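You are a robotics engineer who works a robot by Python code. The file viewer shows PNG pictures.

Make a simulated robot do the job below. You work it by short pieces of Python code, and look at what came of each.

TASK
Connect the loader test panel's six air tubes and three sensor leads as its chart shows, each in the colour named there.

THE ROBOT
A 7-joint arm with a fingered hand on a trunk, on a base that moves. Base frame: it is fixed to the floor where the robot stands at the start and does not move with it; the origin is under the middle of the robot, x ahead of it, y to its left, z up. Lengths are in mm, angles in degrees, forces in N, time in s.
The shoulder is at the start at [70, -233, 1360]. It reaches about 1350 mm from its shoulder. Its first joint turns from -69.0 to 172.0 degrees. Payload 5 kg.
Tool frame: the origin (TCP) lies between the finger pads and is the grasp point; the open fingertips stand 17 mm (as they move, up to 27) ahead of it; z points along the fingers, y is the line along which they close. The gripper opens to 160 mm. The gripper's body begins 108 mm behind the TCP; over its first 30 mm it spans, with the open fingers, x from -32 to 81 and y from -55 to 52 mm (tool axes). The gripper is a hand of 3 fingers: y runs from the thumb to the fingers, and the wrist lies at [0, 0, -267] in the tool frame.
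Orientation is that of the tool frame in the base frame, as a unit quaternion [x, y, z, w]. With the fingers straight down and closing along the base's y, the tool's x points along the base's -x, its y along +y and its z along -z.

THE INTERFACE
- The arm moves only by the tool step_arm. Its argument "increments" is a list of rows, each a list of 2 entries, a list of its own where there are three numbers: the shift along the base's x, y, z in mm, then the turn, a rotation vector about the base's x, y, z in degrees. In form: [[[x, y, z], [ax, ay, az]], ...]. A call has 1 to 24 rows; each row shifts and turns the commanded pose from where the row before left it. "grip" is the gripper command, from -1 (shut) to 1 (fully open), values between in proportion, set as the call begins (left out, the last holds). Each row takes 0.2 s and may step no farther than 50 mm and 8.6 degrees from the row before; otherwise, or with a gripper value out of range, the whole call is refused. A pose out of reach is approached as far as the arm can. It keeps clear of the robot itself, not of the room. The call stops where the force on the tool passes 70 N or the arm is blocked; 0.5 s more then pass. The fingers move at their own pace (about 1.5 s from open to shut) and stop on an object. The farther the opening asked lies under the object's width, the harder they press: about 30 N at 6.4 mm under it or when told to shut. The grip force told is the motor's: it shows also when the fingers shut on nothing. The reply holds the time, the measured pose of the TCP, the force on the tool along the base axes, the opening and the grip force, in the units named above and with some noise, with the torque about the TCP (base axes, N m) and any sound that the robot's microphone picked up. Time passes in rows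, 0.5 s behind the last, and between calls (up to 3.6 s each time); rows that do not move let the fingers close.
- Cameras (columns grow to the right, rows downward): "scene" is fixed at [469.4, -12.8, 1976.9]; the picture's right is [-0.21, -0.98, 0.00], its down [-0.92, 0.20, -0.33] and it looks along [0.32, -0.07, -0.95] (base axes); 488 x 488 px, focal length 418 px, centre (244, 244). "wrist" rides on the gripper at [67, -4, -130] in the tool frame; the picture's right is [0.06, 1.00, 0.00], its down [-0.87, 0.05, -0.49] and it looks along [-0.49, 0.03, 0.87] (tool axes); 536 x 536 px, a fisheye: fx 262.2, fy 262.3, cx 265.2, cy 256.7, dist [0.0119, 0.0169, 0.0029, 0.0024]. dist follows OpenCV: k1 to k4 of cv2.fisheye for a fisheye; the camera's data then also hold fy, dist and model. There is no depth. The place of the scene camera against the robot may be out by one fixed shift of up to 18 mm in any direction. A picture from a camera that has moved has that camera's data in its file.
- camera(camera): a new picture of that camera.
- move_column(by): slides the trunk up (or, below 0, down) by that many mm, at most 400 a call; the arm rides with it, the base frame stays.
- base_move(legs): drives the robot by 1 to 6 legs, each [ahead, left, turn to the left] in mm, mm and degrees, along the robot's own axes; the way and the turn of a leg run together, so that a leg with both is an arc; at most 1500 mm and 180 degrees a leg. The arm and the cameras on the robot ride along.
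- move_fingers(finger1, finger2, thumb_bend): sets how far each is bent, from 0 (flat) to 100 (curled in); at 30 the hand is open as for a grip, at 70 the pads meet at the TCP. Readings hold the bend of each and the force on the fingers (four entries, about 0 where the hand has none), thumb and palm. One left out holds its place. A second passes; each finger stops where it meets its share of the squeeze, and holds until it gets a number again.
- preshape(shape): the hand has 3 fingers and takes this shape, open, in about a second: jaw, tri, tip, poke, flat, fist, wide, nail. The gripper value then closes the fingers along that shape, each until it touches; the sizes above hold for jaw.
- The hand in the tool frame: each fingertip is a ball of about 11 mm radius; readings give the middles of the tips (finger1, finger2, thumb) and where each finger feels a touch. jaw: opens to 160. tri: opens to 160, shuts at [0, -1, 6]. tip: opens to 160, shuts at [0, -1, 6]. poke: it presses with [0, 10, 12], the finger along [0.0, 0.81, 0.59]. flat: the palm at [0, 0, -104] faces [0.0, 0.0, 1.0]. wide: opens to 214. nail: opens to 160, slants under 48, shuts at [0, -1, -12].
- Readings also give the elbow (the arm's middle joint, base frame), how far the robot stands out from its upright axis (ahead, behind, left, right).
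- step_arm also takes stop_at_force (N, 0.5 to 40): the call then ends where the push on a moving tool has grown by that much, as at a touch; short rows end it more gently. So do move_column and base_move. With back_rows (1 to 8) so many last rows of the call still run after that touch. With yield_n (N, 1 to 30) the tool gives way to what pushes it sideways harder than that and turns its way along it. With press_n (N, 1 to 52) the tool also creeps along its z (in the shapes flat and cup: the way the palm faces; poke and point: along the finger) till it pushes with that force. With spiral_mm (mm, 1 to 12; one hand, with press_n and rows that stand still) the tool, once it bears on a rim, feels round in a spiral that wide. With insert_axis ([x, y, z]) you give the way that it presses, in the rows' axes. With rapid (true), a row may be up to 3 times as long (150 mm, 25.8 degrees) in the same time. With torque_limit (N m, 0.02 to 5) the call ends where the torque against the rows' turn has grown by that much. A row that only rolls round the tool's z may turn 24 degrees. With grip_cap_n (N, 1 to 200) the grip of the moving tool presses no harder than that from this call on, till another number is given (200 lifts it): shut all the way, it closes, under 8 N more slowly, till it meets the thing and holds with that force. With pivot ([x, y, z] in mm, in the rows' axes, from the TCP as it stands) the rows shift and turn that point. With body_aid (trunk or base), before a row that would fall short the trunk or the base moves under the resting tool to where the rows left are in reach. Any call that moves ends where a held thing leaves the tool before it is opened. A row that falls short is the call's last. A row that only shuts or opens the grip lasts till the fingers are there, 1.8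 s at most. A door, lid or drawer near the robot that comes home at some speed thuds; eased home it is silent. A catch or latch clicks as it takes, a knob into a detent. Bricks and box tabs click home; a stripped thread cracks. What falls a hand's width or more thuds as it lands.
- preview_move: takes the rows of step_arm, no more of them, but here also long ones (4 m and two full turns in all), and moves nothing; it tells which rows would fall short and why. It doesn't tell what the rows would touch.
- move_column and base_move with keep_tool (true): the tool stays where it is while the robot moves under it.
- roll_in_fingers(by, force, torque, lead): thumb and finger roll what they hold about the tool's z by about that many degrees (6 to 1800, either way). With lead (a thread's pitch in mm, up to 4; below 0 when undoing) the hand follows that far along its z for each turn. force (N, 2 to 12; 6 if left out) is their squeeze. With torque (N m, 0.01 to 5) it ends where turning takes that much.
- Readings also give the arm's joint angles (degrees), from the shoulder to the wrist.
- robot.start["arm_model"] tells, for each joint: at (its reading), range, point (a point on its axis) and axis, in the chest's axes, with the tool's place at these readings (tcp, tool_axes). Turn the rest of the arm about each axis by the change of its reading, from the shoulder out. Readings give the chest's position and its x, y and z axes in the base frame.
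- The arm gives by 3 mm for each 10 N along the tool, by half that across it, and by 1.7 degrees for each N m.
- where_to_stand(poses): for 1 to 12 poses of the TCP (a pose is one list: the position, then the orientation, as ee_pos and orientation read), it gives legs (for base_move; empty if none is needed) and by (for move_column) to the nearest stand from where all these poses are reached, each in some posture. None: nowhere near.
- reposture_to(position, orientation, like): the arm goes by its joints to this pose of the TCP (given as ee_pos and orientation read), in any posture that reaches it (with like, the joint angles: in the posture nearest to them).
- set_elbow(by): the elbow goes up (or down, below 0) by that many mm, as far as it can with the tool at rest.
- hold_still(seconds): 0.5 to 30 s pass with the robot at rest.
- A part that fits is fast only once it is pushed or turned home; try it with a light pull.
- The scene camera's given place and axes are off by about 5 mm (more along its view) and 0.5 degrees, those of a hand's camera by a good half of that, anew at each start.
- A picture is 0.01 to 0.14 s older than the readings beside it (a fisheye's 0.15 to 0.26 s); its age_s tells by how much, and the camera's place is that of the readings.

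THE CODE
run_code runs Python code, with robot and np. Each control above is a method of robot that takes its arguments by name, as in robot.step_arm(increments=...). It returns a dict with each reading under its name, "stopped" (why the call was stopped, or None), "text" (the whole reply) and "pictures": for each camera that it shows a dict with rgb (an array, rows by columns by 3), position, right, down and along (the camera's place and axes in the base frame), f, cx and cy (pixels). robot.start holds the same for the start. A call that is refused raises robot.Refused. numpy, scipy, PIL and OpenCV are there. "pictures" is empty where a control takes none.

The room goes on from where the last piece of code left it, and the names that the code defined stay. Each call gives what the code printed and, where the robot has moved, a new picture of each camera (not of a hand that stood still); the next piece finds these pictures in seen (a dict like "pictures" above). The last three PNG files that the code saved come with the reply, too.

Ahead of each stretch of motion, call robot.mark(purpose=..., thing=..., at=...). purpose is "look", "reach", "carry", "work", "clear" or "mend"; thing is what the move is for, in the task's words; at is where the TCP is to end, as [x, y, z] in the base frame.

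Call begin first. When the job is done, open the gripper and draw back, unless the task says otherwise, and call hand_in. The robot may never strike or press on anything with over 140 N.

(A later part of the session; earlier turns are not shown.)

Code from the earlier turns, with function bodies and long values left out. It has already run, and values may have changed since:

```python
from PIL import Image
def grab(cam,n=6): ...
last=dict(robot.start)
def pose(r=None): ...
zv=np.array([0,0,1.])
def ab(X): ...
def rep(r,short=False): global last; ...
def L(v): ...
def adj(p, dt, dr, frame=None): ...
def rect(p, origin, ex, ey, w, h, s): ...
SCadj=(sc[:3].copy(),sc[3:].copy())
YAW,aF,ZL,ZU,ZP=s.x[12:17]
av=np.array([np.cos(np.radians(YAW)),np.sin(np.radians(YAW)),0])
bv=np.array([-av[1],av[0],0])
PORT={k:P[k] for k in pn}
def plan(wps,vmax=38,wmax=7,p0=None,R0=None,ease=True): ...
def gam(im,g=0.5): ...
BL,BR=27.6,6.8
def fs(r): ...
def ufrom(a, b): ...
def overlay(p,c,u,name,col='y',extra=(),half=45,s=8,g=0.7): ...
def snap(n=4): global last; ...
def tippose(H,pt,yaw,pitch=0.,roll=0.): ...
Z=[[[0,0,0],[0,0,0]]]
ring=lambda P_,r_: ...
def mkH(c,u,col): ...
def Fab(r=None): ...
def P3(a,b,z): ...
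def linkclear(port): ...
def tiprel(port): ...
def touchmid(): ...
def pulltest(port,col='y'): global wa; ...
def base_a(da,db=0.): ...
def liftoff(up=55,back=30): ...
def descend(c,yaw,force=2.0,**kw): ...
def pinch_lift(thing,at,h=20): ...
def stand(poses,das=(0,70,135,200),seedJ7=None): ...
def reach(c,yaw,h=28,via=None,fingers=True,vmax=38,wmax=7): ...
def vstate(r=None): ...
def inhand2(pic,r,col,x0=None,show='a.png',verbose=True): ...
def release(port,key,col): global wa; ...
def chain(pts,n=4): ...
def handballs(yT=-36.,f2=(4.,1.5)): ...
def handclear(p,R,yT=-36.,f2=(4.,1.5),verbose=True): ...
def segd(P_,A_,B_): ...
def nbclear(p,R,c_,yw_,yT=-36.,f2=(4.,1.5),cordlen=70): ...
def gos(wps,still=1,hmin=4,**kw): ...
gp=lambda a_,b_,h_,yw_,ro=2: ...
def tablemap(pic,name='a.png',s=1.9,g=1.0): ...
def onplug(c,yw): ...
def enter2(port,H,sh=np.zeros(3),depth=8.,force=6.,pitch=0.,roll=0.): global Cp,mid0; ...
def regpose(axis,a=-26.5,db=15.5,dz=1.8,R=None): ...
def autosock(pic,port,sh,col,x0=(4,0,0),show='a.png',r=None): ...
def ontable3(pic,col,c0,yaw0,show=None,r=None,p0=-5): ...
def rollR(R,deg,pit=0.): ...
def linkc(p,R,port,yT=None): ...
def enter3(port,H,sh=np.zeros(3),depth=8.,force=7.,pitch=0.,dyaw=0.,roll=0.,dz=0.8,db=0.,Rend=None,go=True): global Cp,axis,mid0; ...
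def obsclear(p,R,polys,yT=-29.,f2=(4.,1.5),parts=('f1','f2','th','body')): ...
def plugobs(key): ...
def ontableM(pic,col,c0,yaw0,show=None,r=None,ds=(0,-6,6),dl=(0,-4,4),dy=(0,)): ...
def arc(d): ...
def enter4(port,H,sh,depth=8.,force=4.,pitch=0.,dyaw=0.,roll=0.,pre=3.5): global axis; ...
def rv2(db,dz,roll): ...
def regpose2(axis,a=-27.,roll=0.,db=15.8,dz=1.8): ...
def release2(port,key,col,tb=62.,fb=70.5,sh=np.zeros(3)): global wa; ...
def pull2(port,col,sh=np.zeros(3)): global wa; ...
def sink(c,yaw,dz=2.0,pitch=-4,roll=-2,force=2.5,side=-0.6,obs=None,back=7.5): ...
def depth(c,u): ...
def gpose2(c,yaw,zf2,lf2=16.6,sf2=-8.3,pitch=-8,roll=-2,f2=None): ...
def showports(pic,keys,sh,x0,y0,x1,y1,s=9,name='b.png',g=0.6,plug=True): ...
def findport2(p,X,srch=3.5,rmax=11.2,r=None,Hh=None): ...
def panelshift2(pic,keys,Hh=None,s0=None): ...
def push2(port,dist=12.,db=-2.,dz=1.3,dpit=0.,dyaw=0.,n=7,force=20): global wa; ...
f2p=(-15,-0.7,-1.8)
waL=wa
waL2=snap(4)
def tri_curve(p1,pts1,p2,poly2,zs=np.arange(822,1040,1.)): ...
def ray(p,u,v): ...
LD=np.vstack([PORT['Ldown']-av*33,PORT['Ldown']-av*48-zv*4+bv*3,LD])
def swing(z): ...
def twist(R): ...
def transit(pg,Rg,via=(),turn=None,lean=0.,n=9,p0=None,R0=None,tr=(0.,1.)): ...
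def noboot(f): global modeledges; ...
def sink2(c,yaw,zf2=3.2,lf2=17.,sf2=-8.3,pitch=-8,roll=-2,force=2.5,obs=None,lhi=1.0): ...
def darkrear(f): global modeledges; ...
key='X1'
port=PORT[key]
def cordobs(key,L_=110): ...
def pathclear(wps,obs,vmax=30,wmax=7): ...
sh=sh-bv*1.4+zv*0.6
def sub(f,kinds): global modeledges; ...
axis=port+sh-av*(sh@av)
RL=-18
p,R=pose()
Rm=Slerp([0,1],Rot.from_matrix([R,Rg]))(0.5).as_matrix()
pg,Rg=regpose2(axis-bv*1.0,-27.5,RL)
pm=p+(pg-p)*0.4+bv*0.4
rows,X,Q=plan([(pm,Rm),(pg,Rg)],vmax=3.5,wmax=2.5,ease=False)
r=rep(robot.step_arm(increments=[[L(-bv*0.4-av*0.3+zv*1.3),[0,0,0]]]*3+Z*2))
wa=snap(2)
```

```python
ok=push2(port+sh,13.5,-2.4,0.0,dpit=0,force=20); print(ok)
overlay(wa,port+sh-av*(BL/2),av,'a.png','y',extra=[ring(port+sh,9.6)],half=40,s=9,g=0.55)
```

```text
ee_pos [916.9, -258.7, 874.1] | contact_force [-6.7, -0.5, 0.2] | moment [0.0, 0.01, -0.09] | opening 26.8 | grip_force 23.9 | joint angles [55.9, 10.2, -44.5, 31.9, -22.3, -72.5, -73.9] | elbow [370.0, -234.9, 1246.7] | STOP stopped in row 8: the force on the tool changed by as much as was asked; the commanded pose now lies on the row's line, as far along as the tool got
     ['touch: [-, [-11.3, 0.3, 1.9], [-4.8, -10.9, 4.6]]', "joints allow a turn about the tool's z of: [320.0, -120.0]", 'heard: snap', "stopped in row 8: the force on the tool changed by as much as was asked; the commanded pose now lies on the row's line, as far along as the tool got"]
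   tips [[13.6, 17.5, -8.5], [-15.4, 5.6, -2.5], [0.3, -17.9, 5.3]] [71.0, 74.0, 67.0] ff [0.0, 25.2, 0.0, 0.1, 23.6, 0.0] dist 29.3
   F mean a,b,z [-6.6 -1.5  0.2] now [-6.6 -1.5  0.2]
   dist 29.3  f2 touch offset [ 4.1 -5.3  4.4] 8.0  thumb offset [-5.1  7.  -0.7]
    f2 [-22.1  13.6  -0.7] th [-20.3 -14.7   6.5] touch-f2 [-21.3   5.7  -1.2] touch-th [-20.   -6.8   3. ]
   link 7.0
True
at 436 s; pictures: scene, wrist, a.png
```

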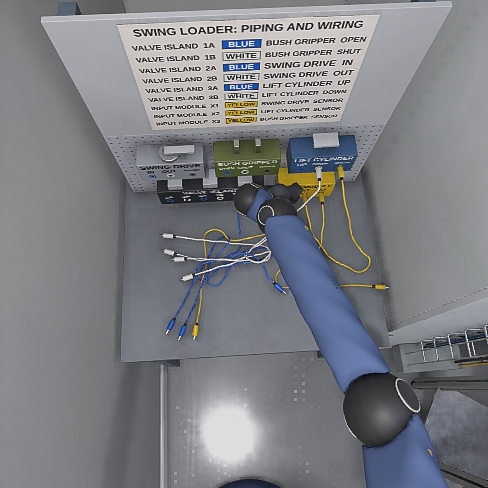

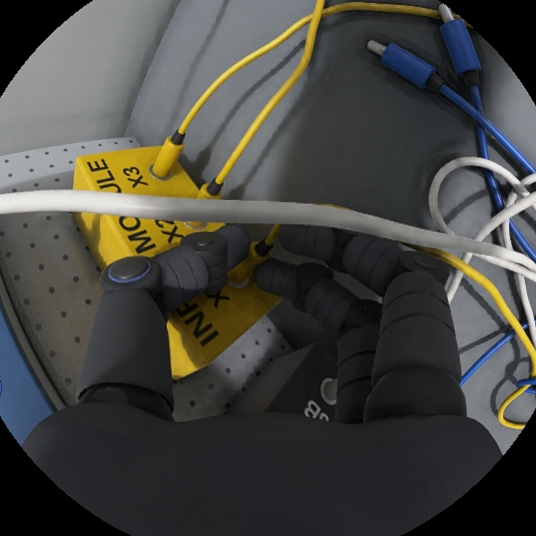

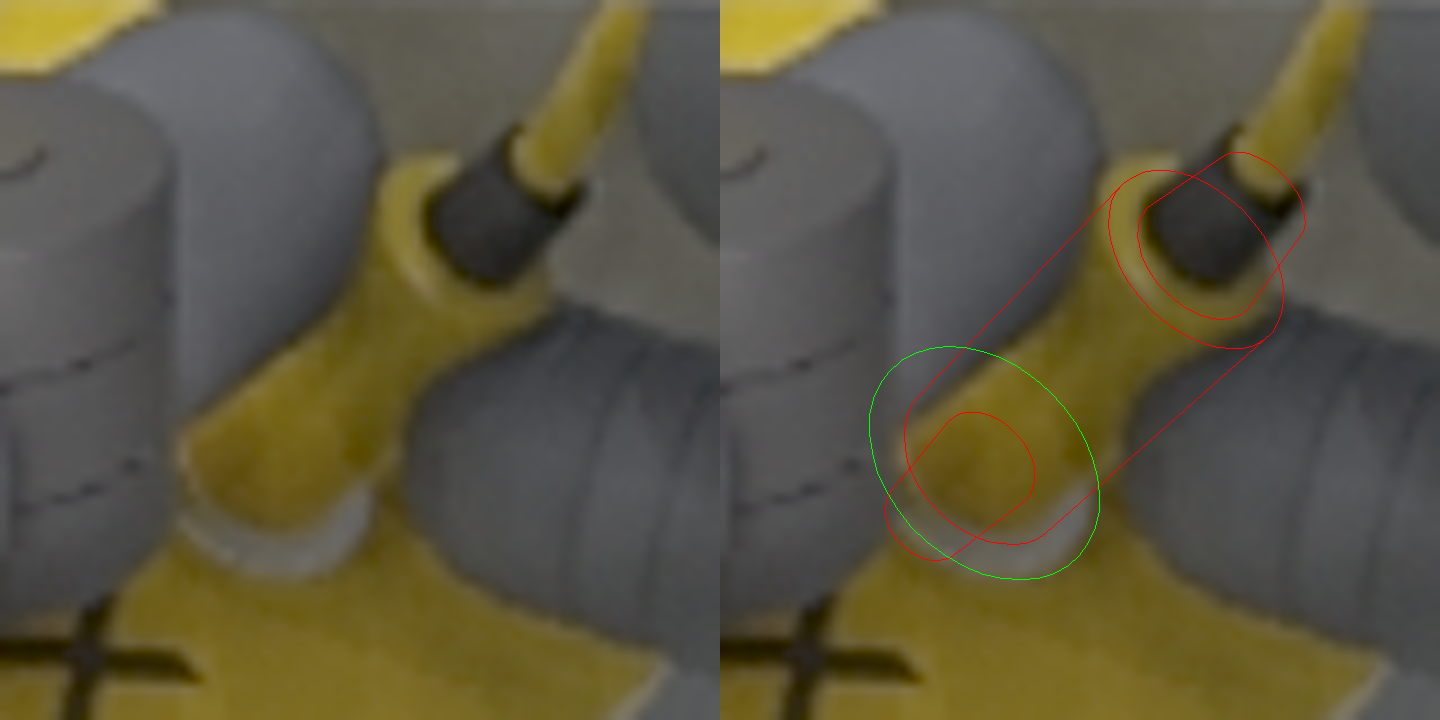

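```python
f=pull2(port,'y',sh); print('pull',f,'link',linkclear(port))
if f>2.5:
    release2(port,key,'y',62,70.5,sh)
    Image.fromarray(gam(wa['rgb'],0.7)).resize((1072,1072),Image.BICUBIC).save('c.png')
```

```text
F mean a,b,z [-6.6 -1.5  0.2] now [-6.6 -1.5  0.2]
ee_pos [916.0, -257.0, 872.7] | contact_force [5.8, -2.8, -0.5] | moment [-0.02, 0.01, -0.08] | opening 27.1 | grip_force 24.2 | joint angles [55.5, 10.6, -44.3, 33.1, -22.6, -73.1, -73.4] | elbow [364.5, -236.0, 1248.3]  
     ['mean force: [4.39, -2.64, 0.39]', 'touch: [-, [-10.5, -0.7, 2.8], [-5.3, -11.4, 5.4]]', "joints allow a turn about the tool's z of: [320.0, -130.0]"]
   F mean a,b,z [ 4.7 -2.   0.4] now [ 6.1 -1.9 -0.5]
    f2 [-22.   14.1  -3.7] th [-20.2 -14.5   3.9] touch-f2 [-21.5   5.3  -3.6] touch-th [-19.5  -6.1   0.3]
pull 4.729749173304982 link 5.9969054308690755
ee_pos [913.0, -256.6, 873.6] | contact_force [1.9, 0.1, 0.8] | moment [0.01, 0.02, -0.02] | opening 35.2 | grip_force 0.1 | joint angles [55.3, 10.6, -44.3, 33.5, -22.7, -73.2, -73.4] | elbow [363.4, -238.7, 1248.9]  
     ['mean force: [2.53, -0.3, 0.11]']
   tips [[16.1, 15.7, -9.9], [-14.4, 13.1, 6.3], [-0.3, -29.5, 5.2]] [72.0, 69.0, 61.0] ff [0.0, 0.1, 0.0, 0.0, 0.1, 0.0] dist 44.9
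   F mean a,b,z [2.5 0.1 0.1] now [1.9 0.4 0.8]
    f2 [-27.4  16.1 -14.1] th [-17.3 -19.8  10.9]
at 438 s; pictures: scene, wrist, a.png, b.png, c.png
```

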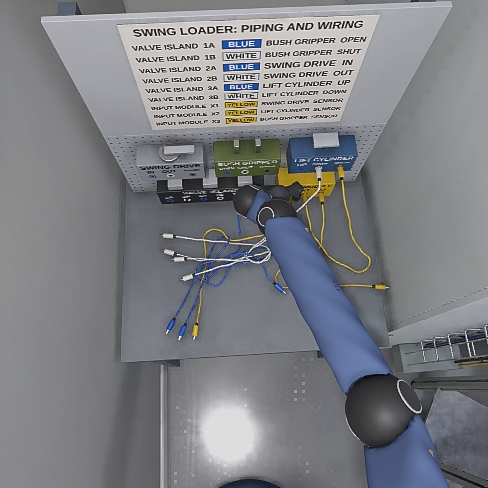

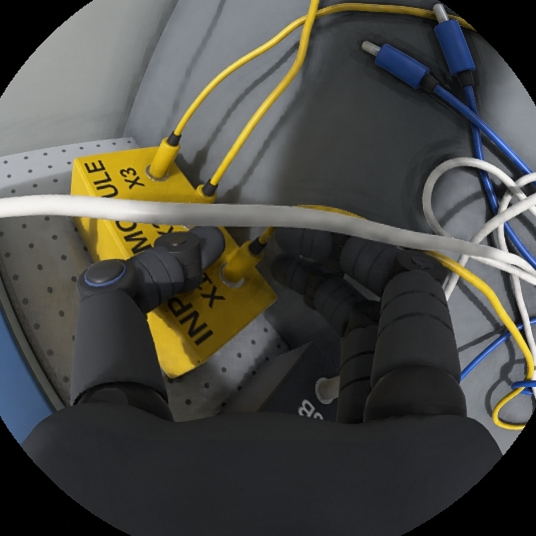

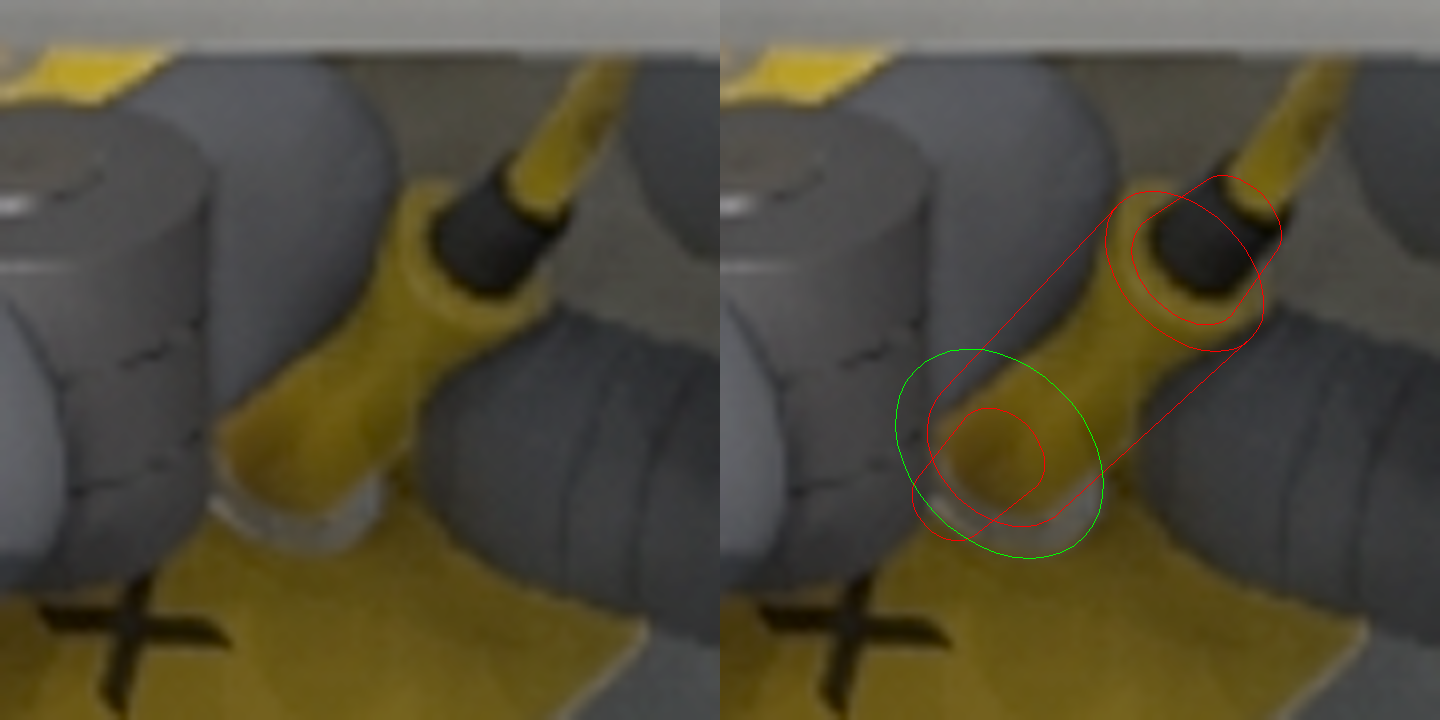

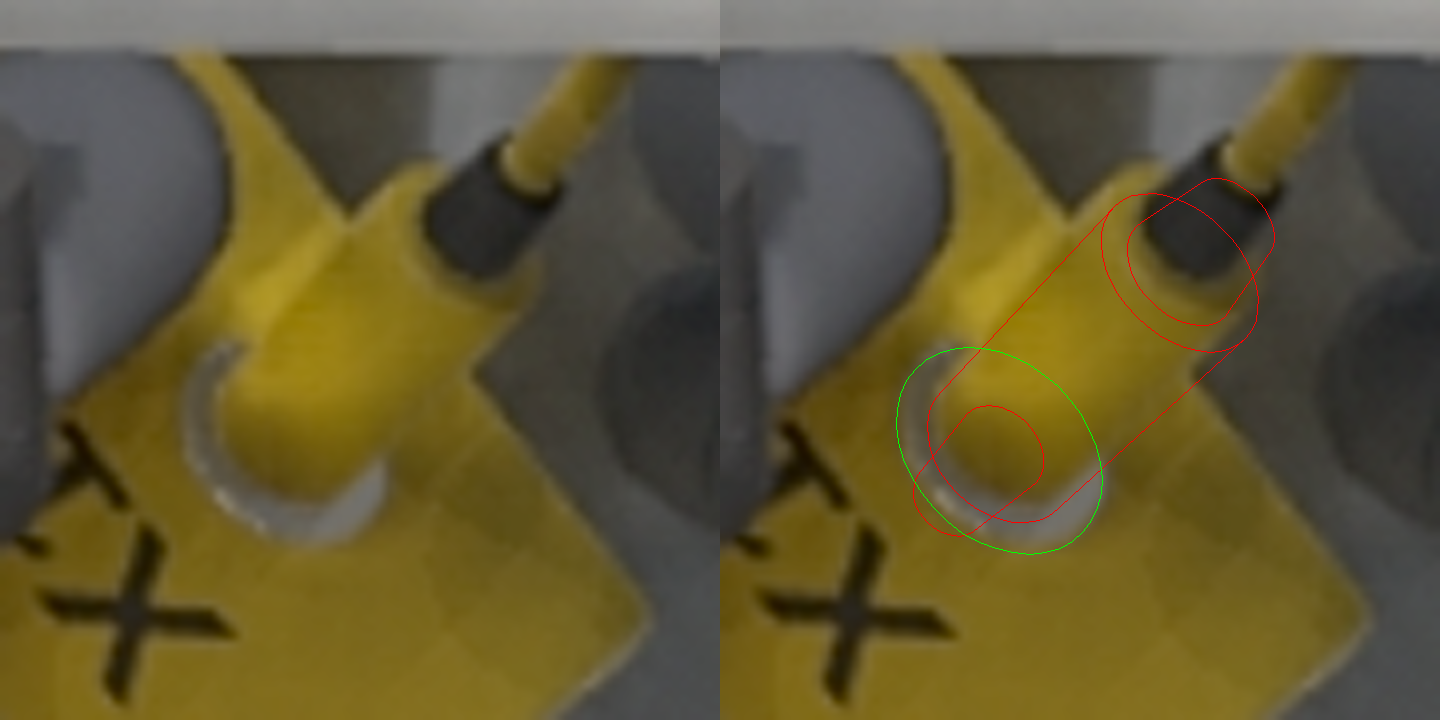

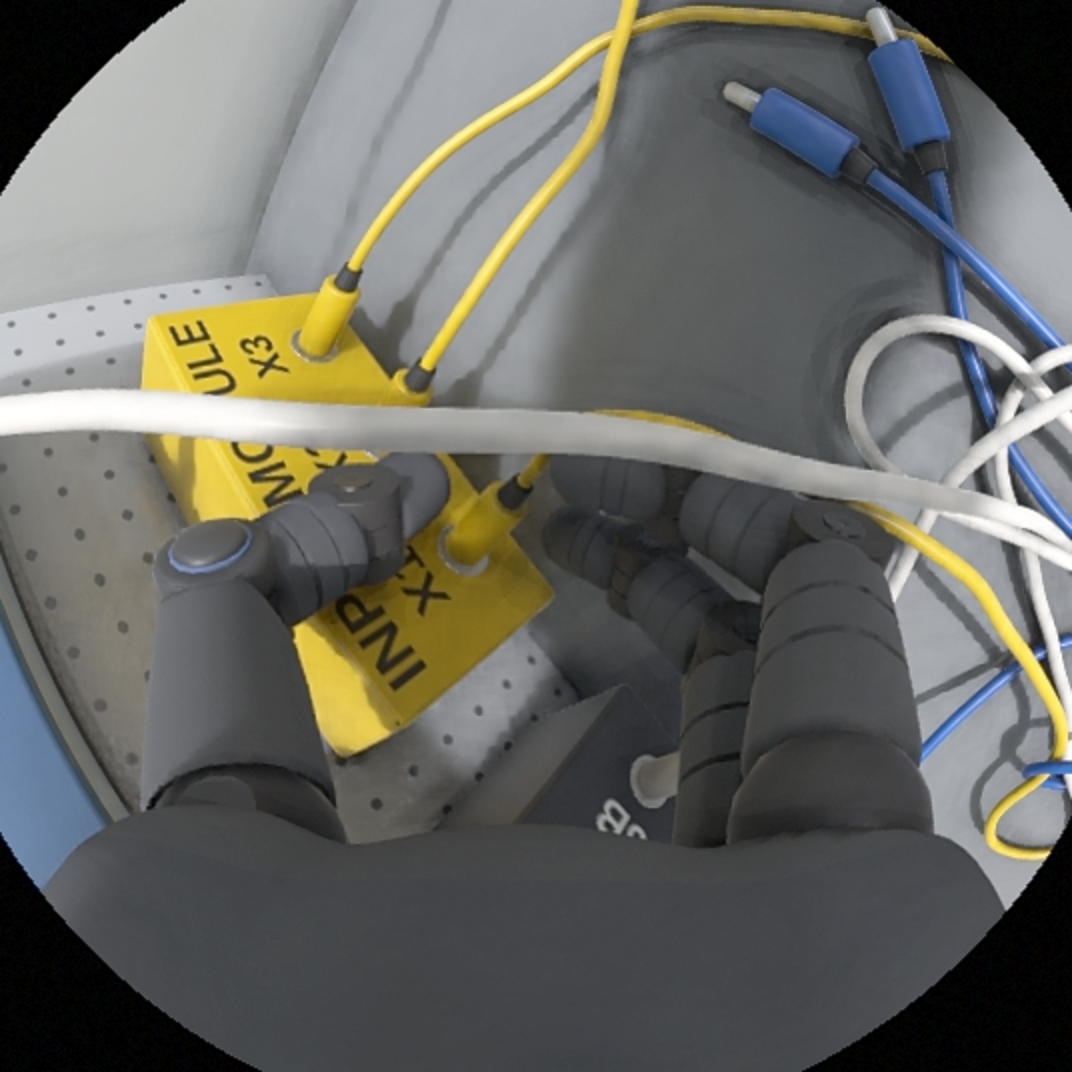

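```python
Image.fromarray(gam(rect(waL,P3(900,150,835),-bv,-av,330,220,4.2),0.8)).save('a.png')
Image.fromarray(gam(rect(waL2,P3(900,150,835),-bv,-av,330,220,4.2),0.8)).save('b.png')
sc=adj(grab('scene',8),*SCadj); tablemap(sc,'c.png')
```

```text
at 438 s; pictures: a.png, b.png, c.png
```

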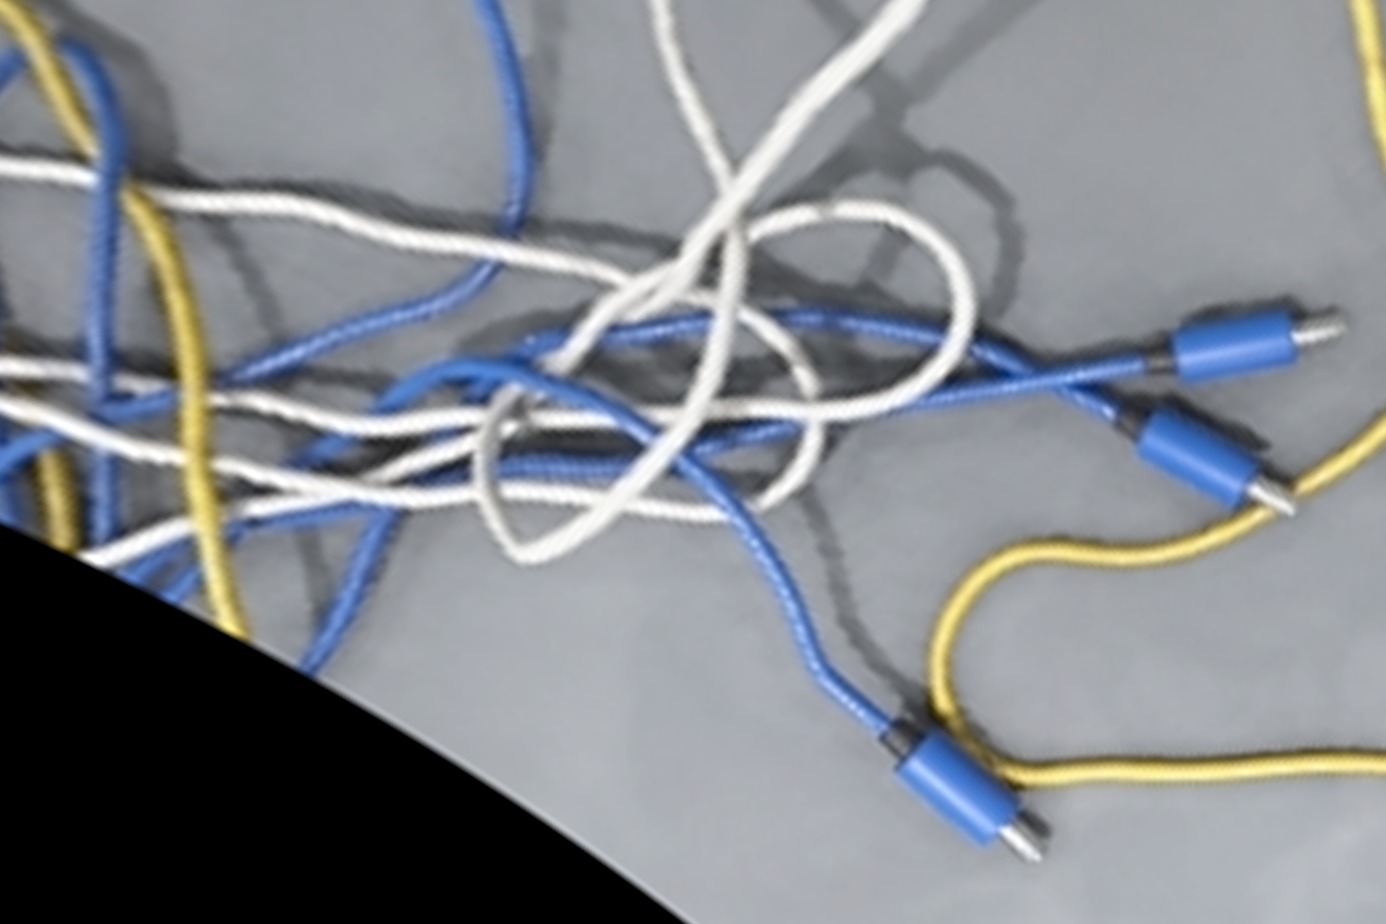

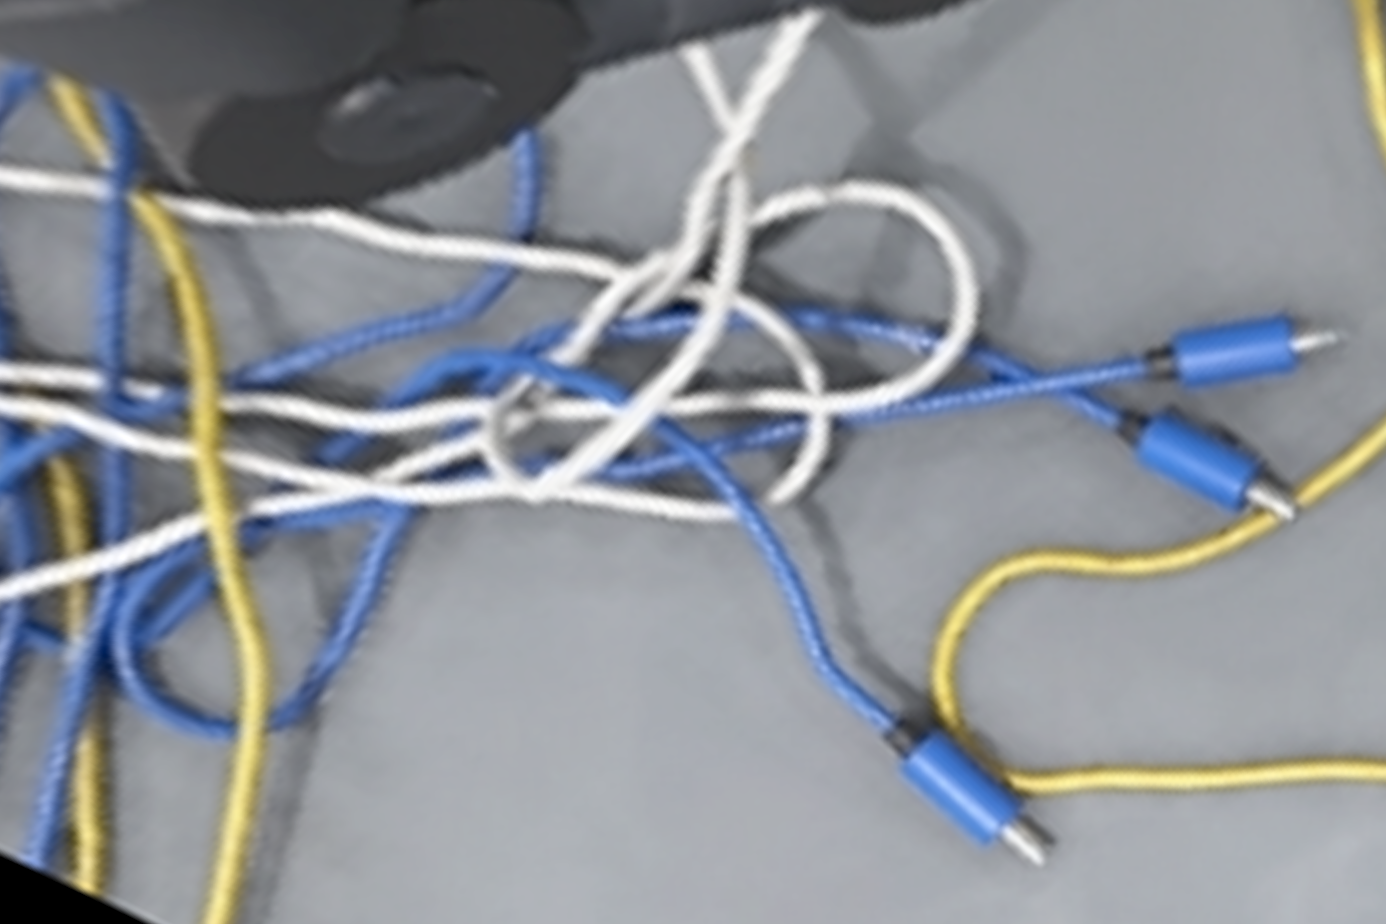

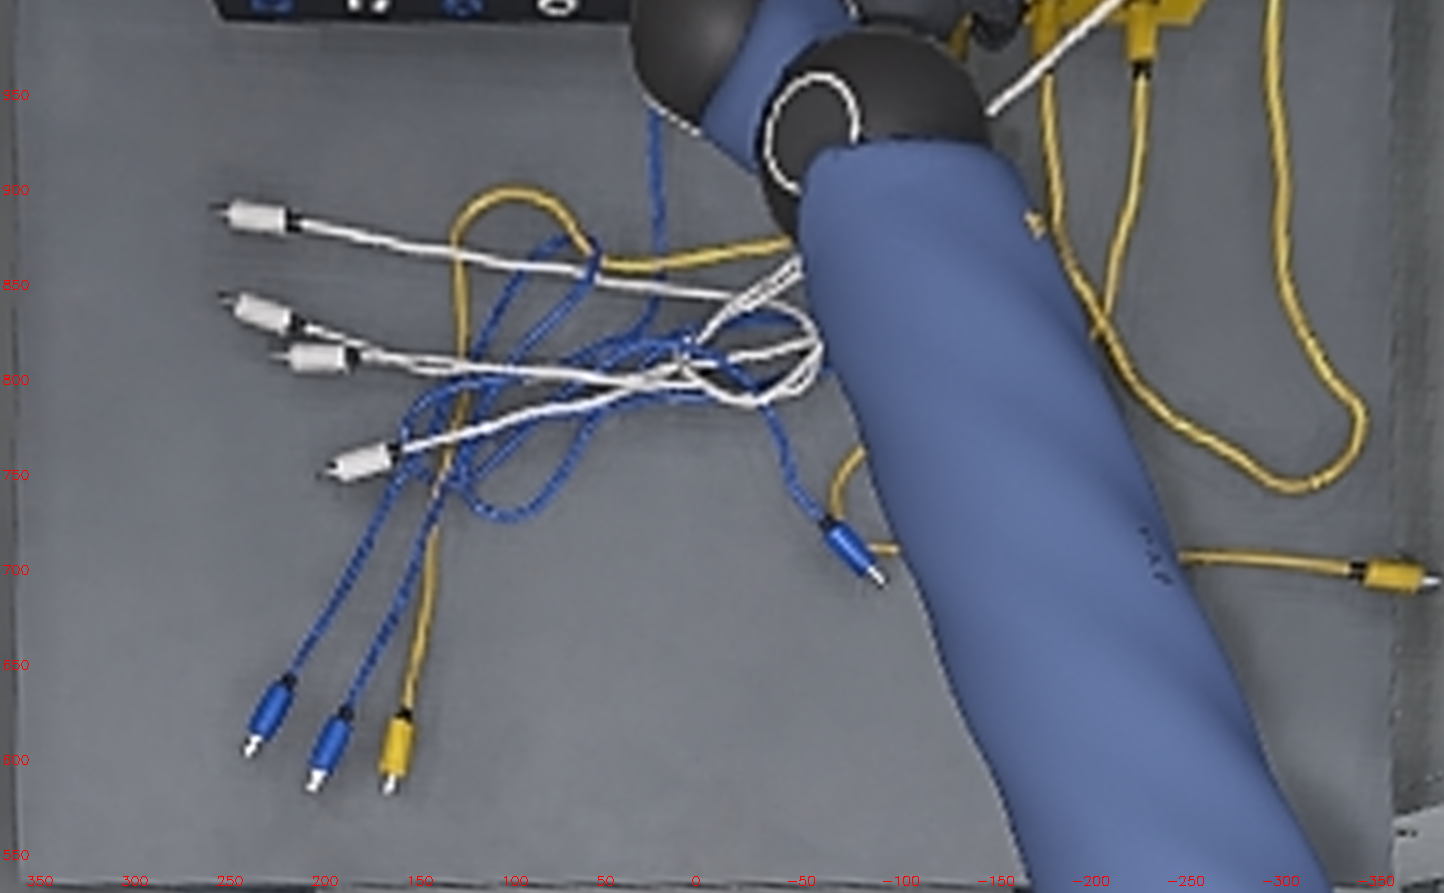

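```python
Hs=mkH(np.array([-12.5,-13.2,9.5]),ufrom(34.4,11),'w')
G=lambda a,b,h:gpose2(P3(a,b,827),h+YAW,4.3,f2=f2p)
ps={'w3':G(888,232,85),'2B':tippose(Hs,PORT['2B']+av*14,YAW,3,0),'b6':G(607,192,160),'2A':tippose(Hs,PORT['2A']+av*14,YAW,3,0),'w6':G(757,178,105),'1B':tippose(Hs,PORT['1B']+av*14,YAW,3,0),'1A':tippose(Hs,PORT['1A']+av*14,YAW,3,0),'b2':G(791,-137,-115),'Sin':tippose(Hs,PORT['Sin']+av*14,YAW,3,0)}
stand(ps,das=(0,35,70))
```

```text
0 [('w3', [57, -3, -33, 22, -39, -48, -136], 20, 101), ('2B', [62, -6, -21, 13, -1, -65, -99], 11, 35), ('b6', [29, -12, -11, 65, 73, -103, 31], 11, 135), ('2A', None), ('w6', [36, 3, -15, 58, -59, -66, -146], 25, 169), ('1B', None), ('1A', None), ('b2', [52, 4, 0, 25, 3, -95, -4], 20, 28), ('Sin', None)]
35 [('w3', [61, 3, -66, 32, -53, -29, -100], 26, 101), ('2B', [66, -1, -51, 14, -49, -52, -42], 12, 34), ('b6', [22, -12, -11, 76, 56, -103, 48], 11, 155), ('2A', [54, -6, -24, 28, 1, -74, -97], 17, 34), ('w6', [54, 20, -68, 65, -61, -29, -102], 23, 141), ('1B', [62, -11, -25, 11, -2, -66, -92], 9, 35), ('1A', None), ('b2', [44, 4, 0, 41, 3, -102, -3], 13, 28), ('Sin', [62, -12, -25, 29, 3, -84, -96], 11, 16)]
70 [('w3', [54, 6, -54, 44, -55, -42, -103], 29, 101), ('2B', [45, -1, -23, 47, 1, -82, -99], 22, 34), ('b6', [17, -12, -11, 83, 43, -104, 59], 11, 169), ('2A', [48, -4, -25, 42, 1, -80, -97], 19, 34), ('w6', [52, 22, -67, 71, -62, -32, -99], 22, 113), ('1B', [51, -7, -26, 35, 2, -78, -95], 16, 34), ('1A', [62, -11, -37, 14, -27, -66, -62], 12, 34), ('b2', [50, 2, -14, 27, 73, -103, -66], 11, 27), ('Sin', [57, -9, -25, 41, -18, -90, -75], 14, 16)]
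at 438 s; pictures: none, as the robot has not moved
```

```python
p,R=pose()
Y1=([PORT['X1']-av*35,PORT['X1']-av*70+bv*10-zv*3,P3(875,-70,862),P3(868,-30,850)],2.5)
obs=[(LD,2.5),*plugobs('X2'),*plugobs('Ldown'),*plugobs('3B'),cordobs('3B'),cordobs('3A'),*plugobs('X1'),Y1]
c=P3(888,232,827); yw=85+YAW
pg,Rg=gpose2(c-av*80,yw,48,18,f2=f2p)
w0=(p-av*3+zv*15+bv*4,R); w1=(p-av*9+zv*42+bv*28,R)
wps=[w0,w1]+transit(pg,Rg,via=[P3(900,-20,945),P3(850,110,935)],turn=85,n=6,p0=w1[0],R0=R,tr=(0.1,1.0))
X,Q=pathclear(wps,obs,34,7)
for x_,q in list(zip(X,Q))[:9]: print(np.round([*ab(x_),x_[2]]),obsclear(x_,q.as_matrix(),obs,-29.5,(13.1,6.3)),handclear(x_,q.as_matrix(),-29.5,(13.1,6.3),False))
```

```text
obs min [ 3.5  8.8 15.3 54.7 57.9 28.8 23.2 12.7 54.3  3.2  6.2 -9.7] at [0 0 0 2 2 0 0 0 6 0 1 0] box 0.9 rows 17
sim end q [  47.    4.  -33.   52.  -58.  -60. -113.] min margin 24 min clear 48 rows 17
[ 941. -120.  872.] [3.5, 8.8, 15.3, 64.2, 67.4, 28.8, 23.2, 12.7, 58.9, 3.2, 8.4, -9.7] 0.9
[ 938. -116.  887.] [10.5, 19.4, 23.7, 55.7, 59.0, 31.4, 26.2, 17.2, 59.3, 3.6, 6.2, 1.7] 5.6
[934. -96. 911.] [15.8, 50.2, 53.3, 54.7, 57.9, 33.4, 30.6, 28.8, 54.4, 27.0, 29.1, 28.7] 10.0
[924. -72. 929.] [25.3, 80.5, 83.2, 71.6, 74.5, 39.6, 37.7, 38.0, 58.6, 54.4, 56.9, 51.8] 13.5
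[911. -46. 941.] [37.3, 109.4, 111.1, 96.6, 98.8, 45.7, 44.8, 45.7, 61.1, 77.2, 78.5, 70.8] 23.5
[901. -23. 943.] [48.7, 131.1, 132.5, 120.9, 122.8, 52.5, 50.0, 50.5, 58.3, 94.3, 95.1, 78.3] 28.2
[893.  -1. 944.] [61.4, 152.6, 153.8, 144.6, 146.4, 65.2, 64.3, 60.3, 54.3, 112.8, 113.4, 83.8] 31.8
[884.  21. 944.] [75.6, 175.9, 177.0, 170.2, 171.9, 71.3, 70.7, 71.8, 55.9, 134.0, 134.6, 92.8] 36.1
[875.  45. 942.] [91.2, 201.0, 202.0, 197.8, 199.5, 82.1, 80.4, 80.6, 64.2, 157.6, 158.1, 106.9] 41.0
at 438 s; pictures: none, as the robot has not moved
```

```python
r=gos(wps,still=0,vmax=34,wmax=7); fs(r); Fab()
wb=snap(3)
robot.mark(purpose='reach',thing='white air tube end for VALVE ISLAND 2B',at=L(gpose2(c,yw,4.3,17,f2=f2p)[0]))
sc=adj(grab('scene',6),*SCadj); tablemap(sc,'c.png')
Image.fromarray(gam(wb['rgb'],0.8)).resize((1072,1072),Image.BICUBIC).save('b.png')
```

```text
sim end q [  47.    4.  -33.   52.  -58.  -60. -113.] min margin 24 min clear 48 rows 17
   hand clear start 1 min 6 end 119
ee_pos [816.9, 91.1, 874.7] | contact_force [0.2, 0.5, -0.1] | moment [0.02, -0.03, -0.05] | opening 34.1 | grip_force 0.0 | joint angles [46.6, 4.0, -33.1, 52.9, -58.5, -60.5, -112.4] | elbow [321.2, -177.1, 1180.8]  
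     ["joints allow a turn about the tool's z of: [190.0, -140.0]"]
   tips [[14.9, 15.5, -9.2], [-15.5, 11.2, 5.8], [-0.3, -29.5, 5.2]] [72.0, 70.0, 61.0] ff [0.0, 0.1, 0.0, 0.0, 0.0, 0.0] dist 43.4
   F mean a,b,z [ 0.1  0.5 -0.1] now [ 0.1  0.5 -0.1]
at 442 s; pictures: scene, wrist, c.png, b.png
```

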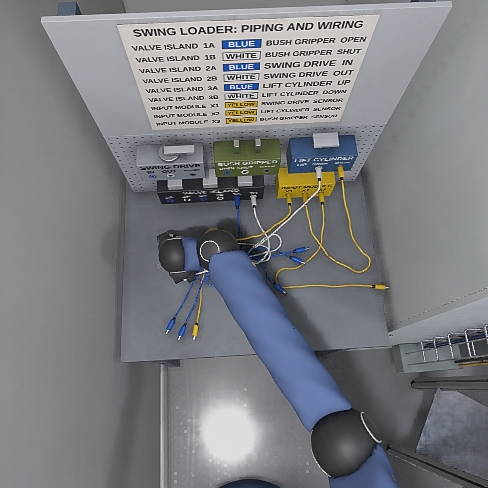

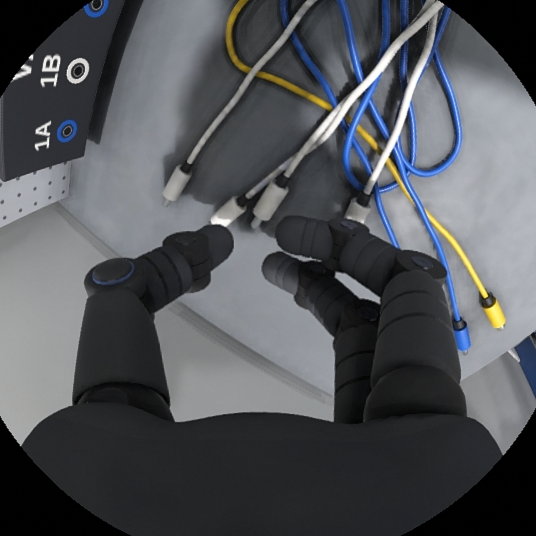

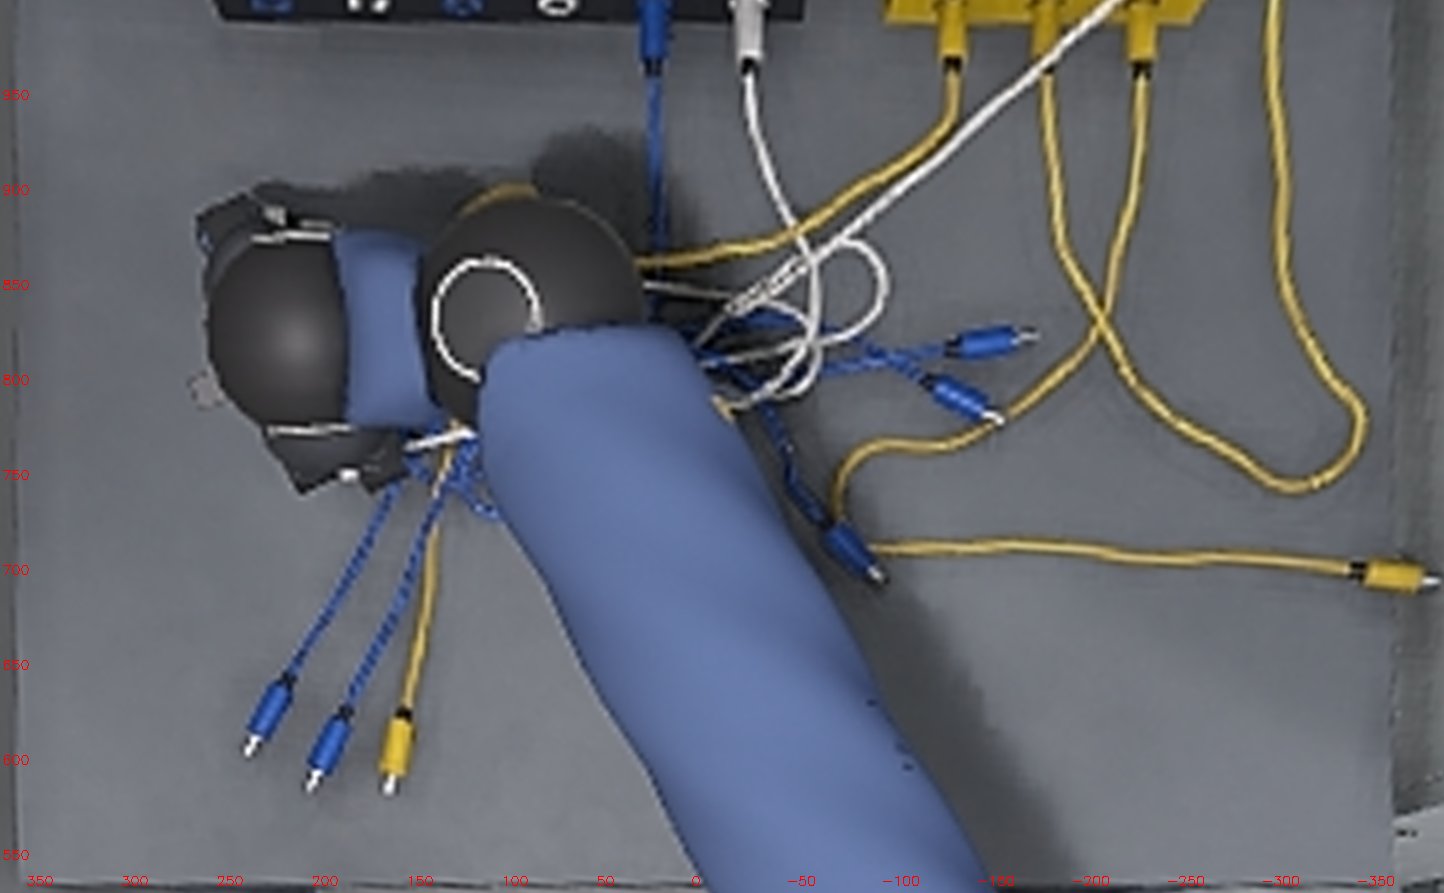

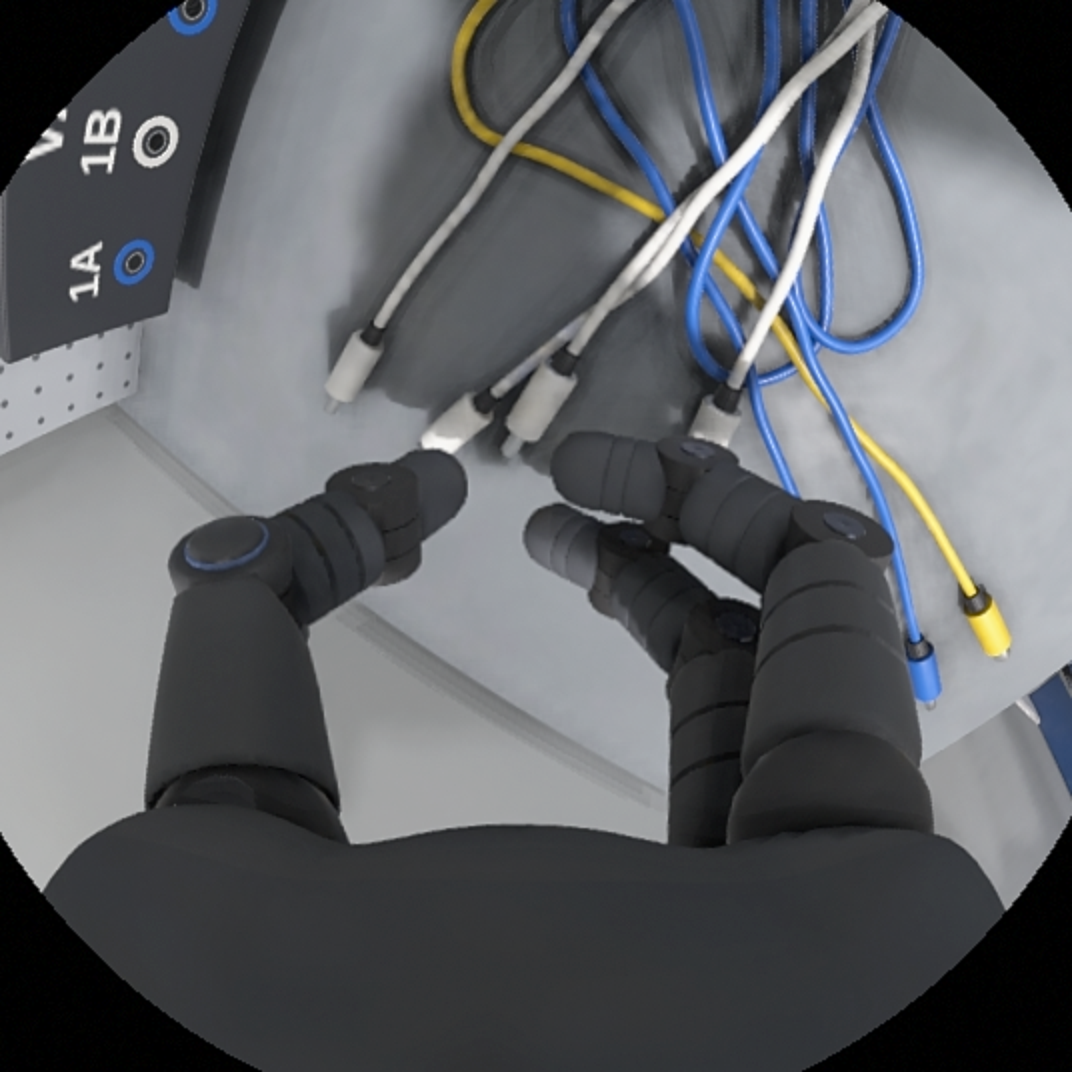

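```python
c,yw=ontableM(wb,'w',c,yw,'a.png',r=last)
c4,yw4=ontableM(wb,'w',P3(838,228,827),72+YAW,None,r=last); c5,yw5=ontableM(wb,'w',P3(812,200,827),90+YAW,None,r=last)
p,R=pose(); hc=handclear(p+av*80,R,-29.5,(11.2,5.8)); 
for lf in (17,): 
    pg,Rg=gpose2(c,yw,4.3,lf,f2=f2p); print(handclear(pg,Rg,-32.,(-0.7,-1.8)),nbclear(pg,Rg,c4,yw4,-32.,(-0.7,-1.8)),nbclear(pg,Rg,c5,yw5,-32.,(-0.7,-1.8)))
assert hc>12
r=base_a(80)
r=rep(robot.move_fingers(thumb_bend=59,finger2=75.5)); fs(r)
wa=snap(4); c,yw=ontableM(wa,'w',c,yw,'b.png',r=last); onplug(c,yw)
```

```text
ontableM a,b 884.3 235.1 heading 80.0 pitch 0.1 {'boot': 17, 'front': 14, 'back': 3, 'sil': 26} rms 0.22
ontableM a,b 833.6 231.8 heading 71.8 pitch -1.6 {'boot': 17, 'front': 6, 'back': 4, 'sil': 25} rms 0.27
ontableM a,b 811.1 203.3 heading 89.3 pitch -2.2 {'boot': 17, 'front': 15, 'back': 3, 'sil': 25} rms 0.20
   hand clear {'f1': 97.7, 'f2': 102.6, 'th': 39.1, 'body': 80.1}
   hand clear {'f1': 104.8, 'f2': 99.4, 'th': 40.7, 'body': 89.5}
40.7 {'f1': (18.6, 0.7, 2.4), 'f2': (0.2, 5.2, 1.3), 'th': (48.2, 59.5, 2.8)} {'f1': (2.4, 1.8, 2.4), 'f2': (7.4, 19.3, 1.3), 'th': (73.3, 84.8, 2.8)}
ee_pos [897.6, 78.5, 874.0] | contact_force [-0.1, 0.6, 0.3] | moment [0.02, -0.01, 0.02] | opening 34.1 | grip_force 0.0 | joint angles [46.7, 4.0, -33.0, 52.7, -58.4, -60.5, -112.4] | elbow [400.6, -190.1, 1177.2]  
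   base [-96.9, 58.2, 0.0] took 1.7
ee_pos [896.7, 78.2, 873.1] | contact_force [-0.8, -0.8, -0.3] | moment [0.02, 0.01, 0.04] | opening 39.5 | grip_force 0.1 | joint angles [46.6, 4.1, -33.1, 52.8, -58.4, -60.4, -112.4] | elbow [397.2, -189.8, 1179.5]  
     ['mean force: [0.37, 0.32, 0.02]']
   tips [[14.9, 15.5, -9.2], [-14.8, 1.6, -1.0], [-0.2, -34.5, 4.4]] [72.0, 75.0, 59.0] ff [0.0, 0.0, 0.0, 0.0, 0.0, 0.0] dist 39.3
ontableM a,b 884.2 233.3 heading 81.3 pitch -1.0 {'boot': 17, 'front': 17, 'back': 0, 'sil': 20} rms 0.43
   f2 s,l,z [-12.9  15.1  47.7]  th [ -4.2 -22.9  53. ]  hand yaw off 3.7
at 445 s; pictures: scene, wrist, a.png, b.png
```

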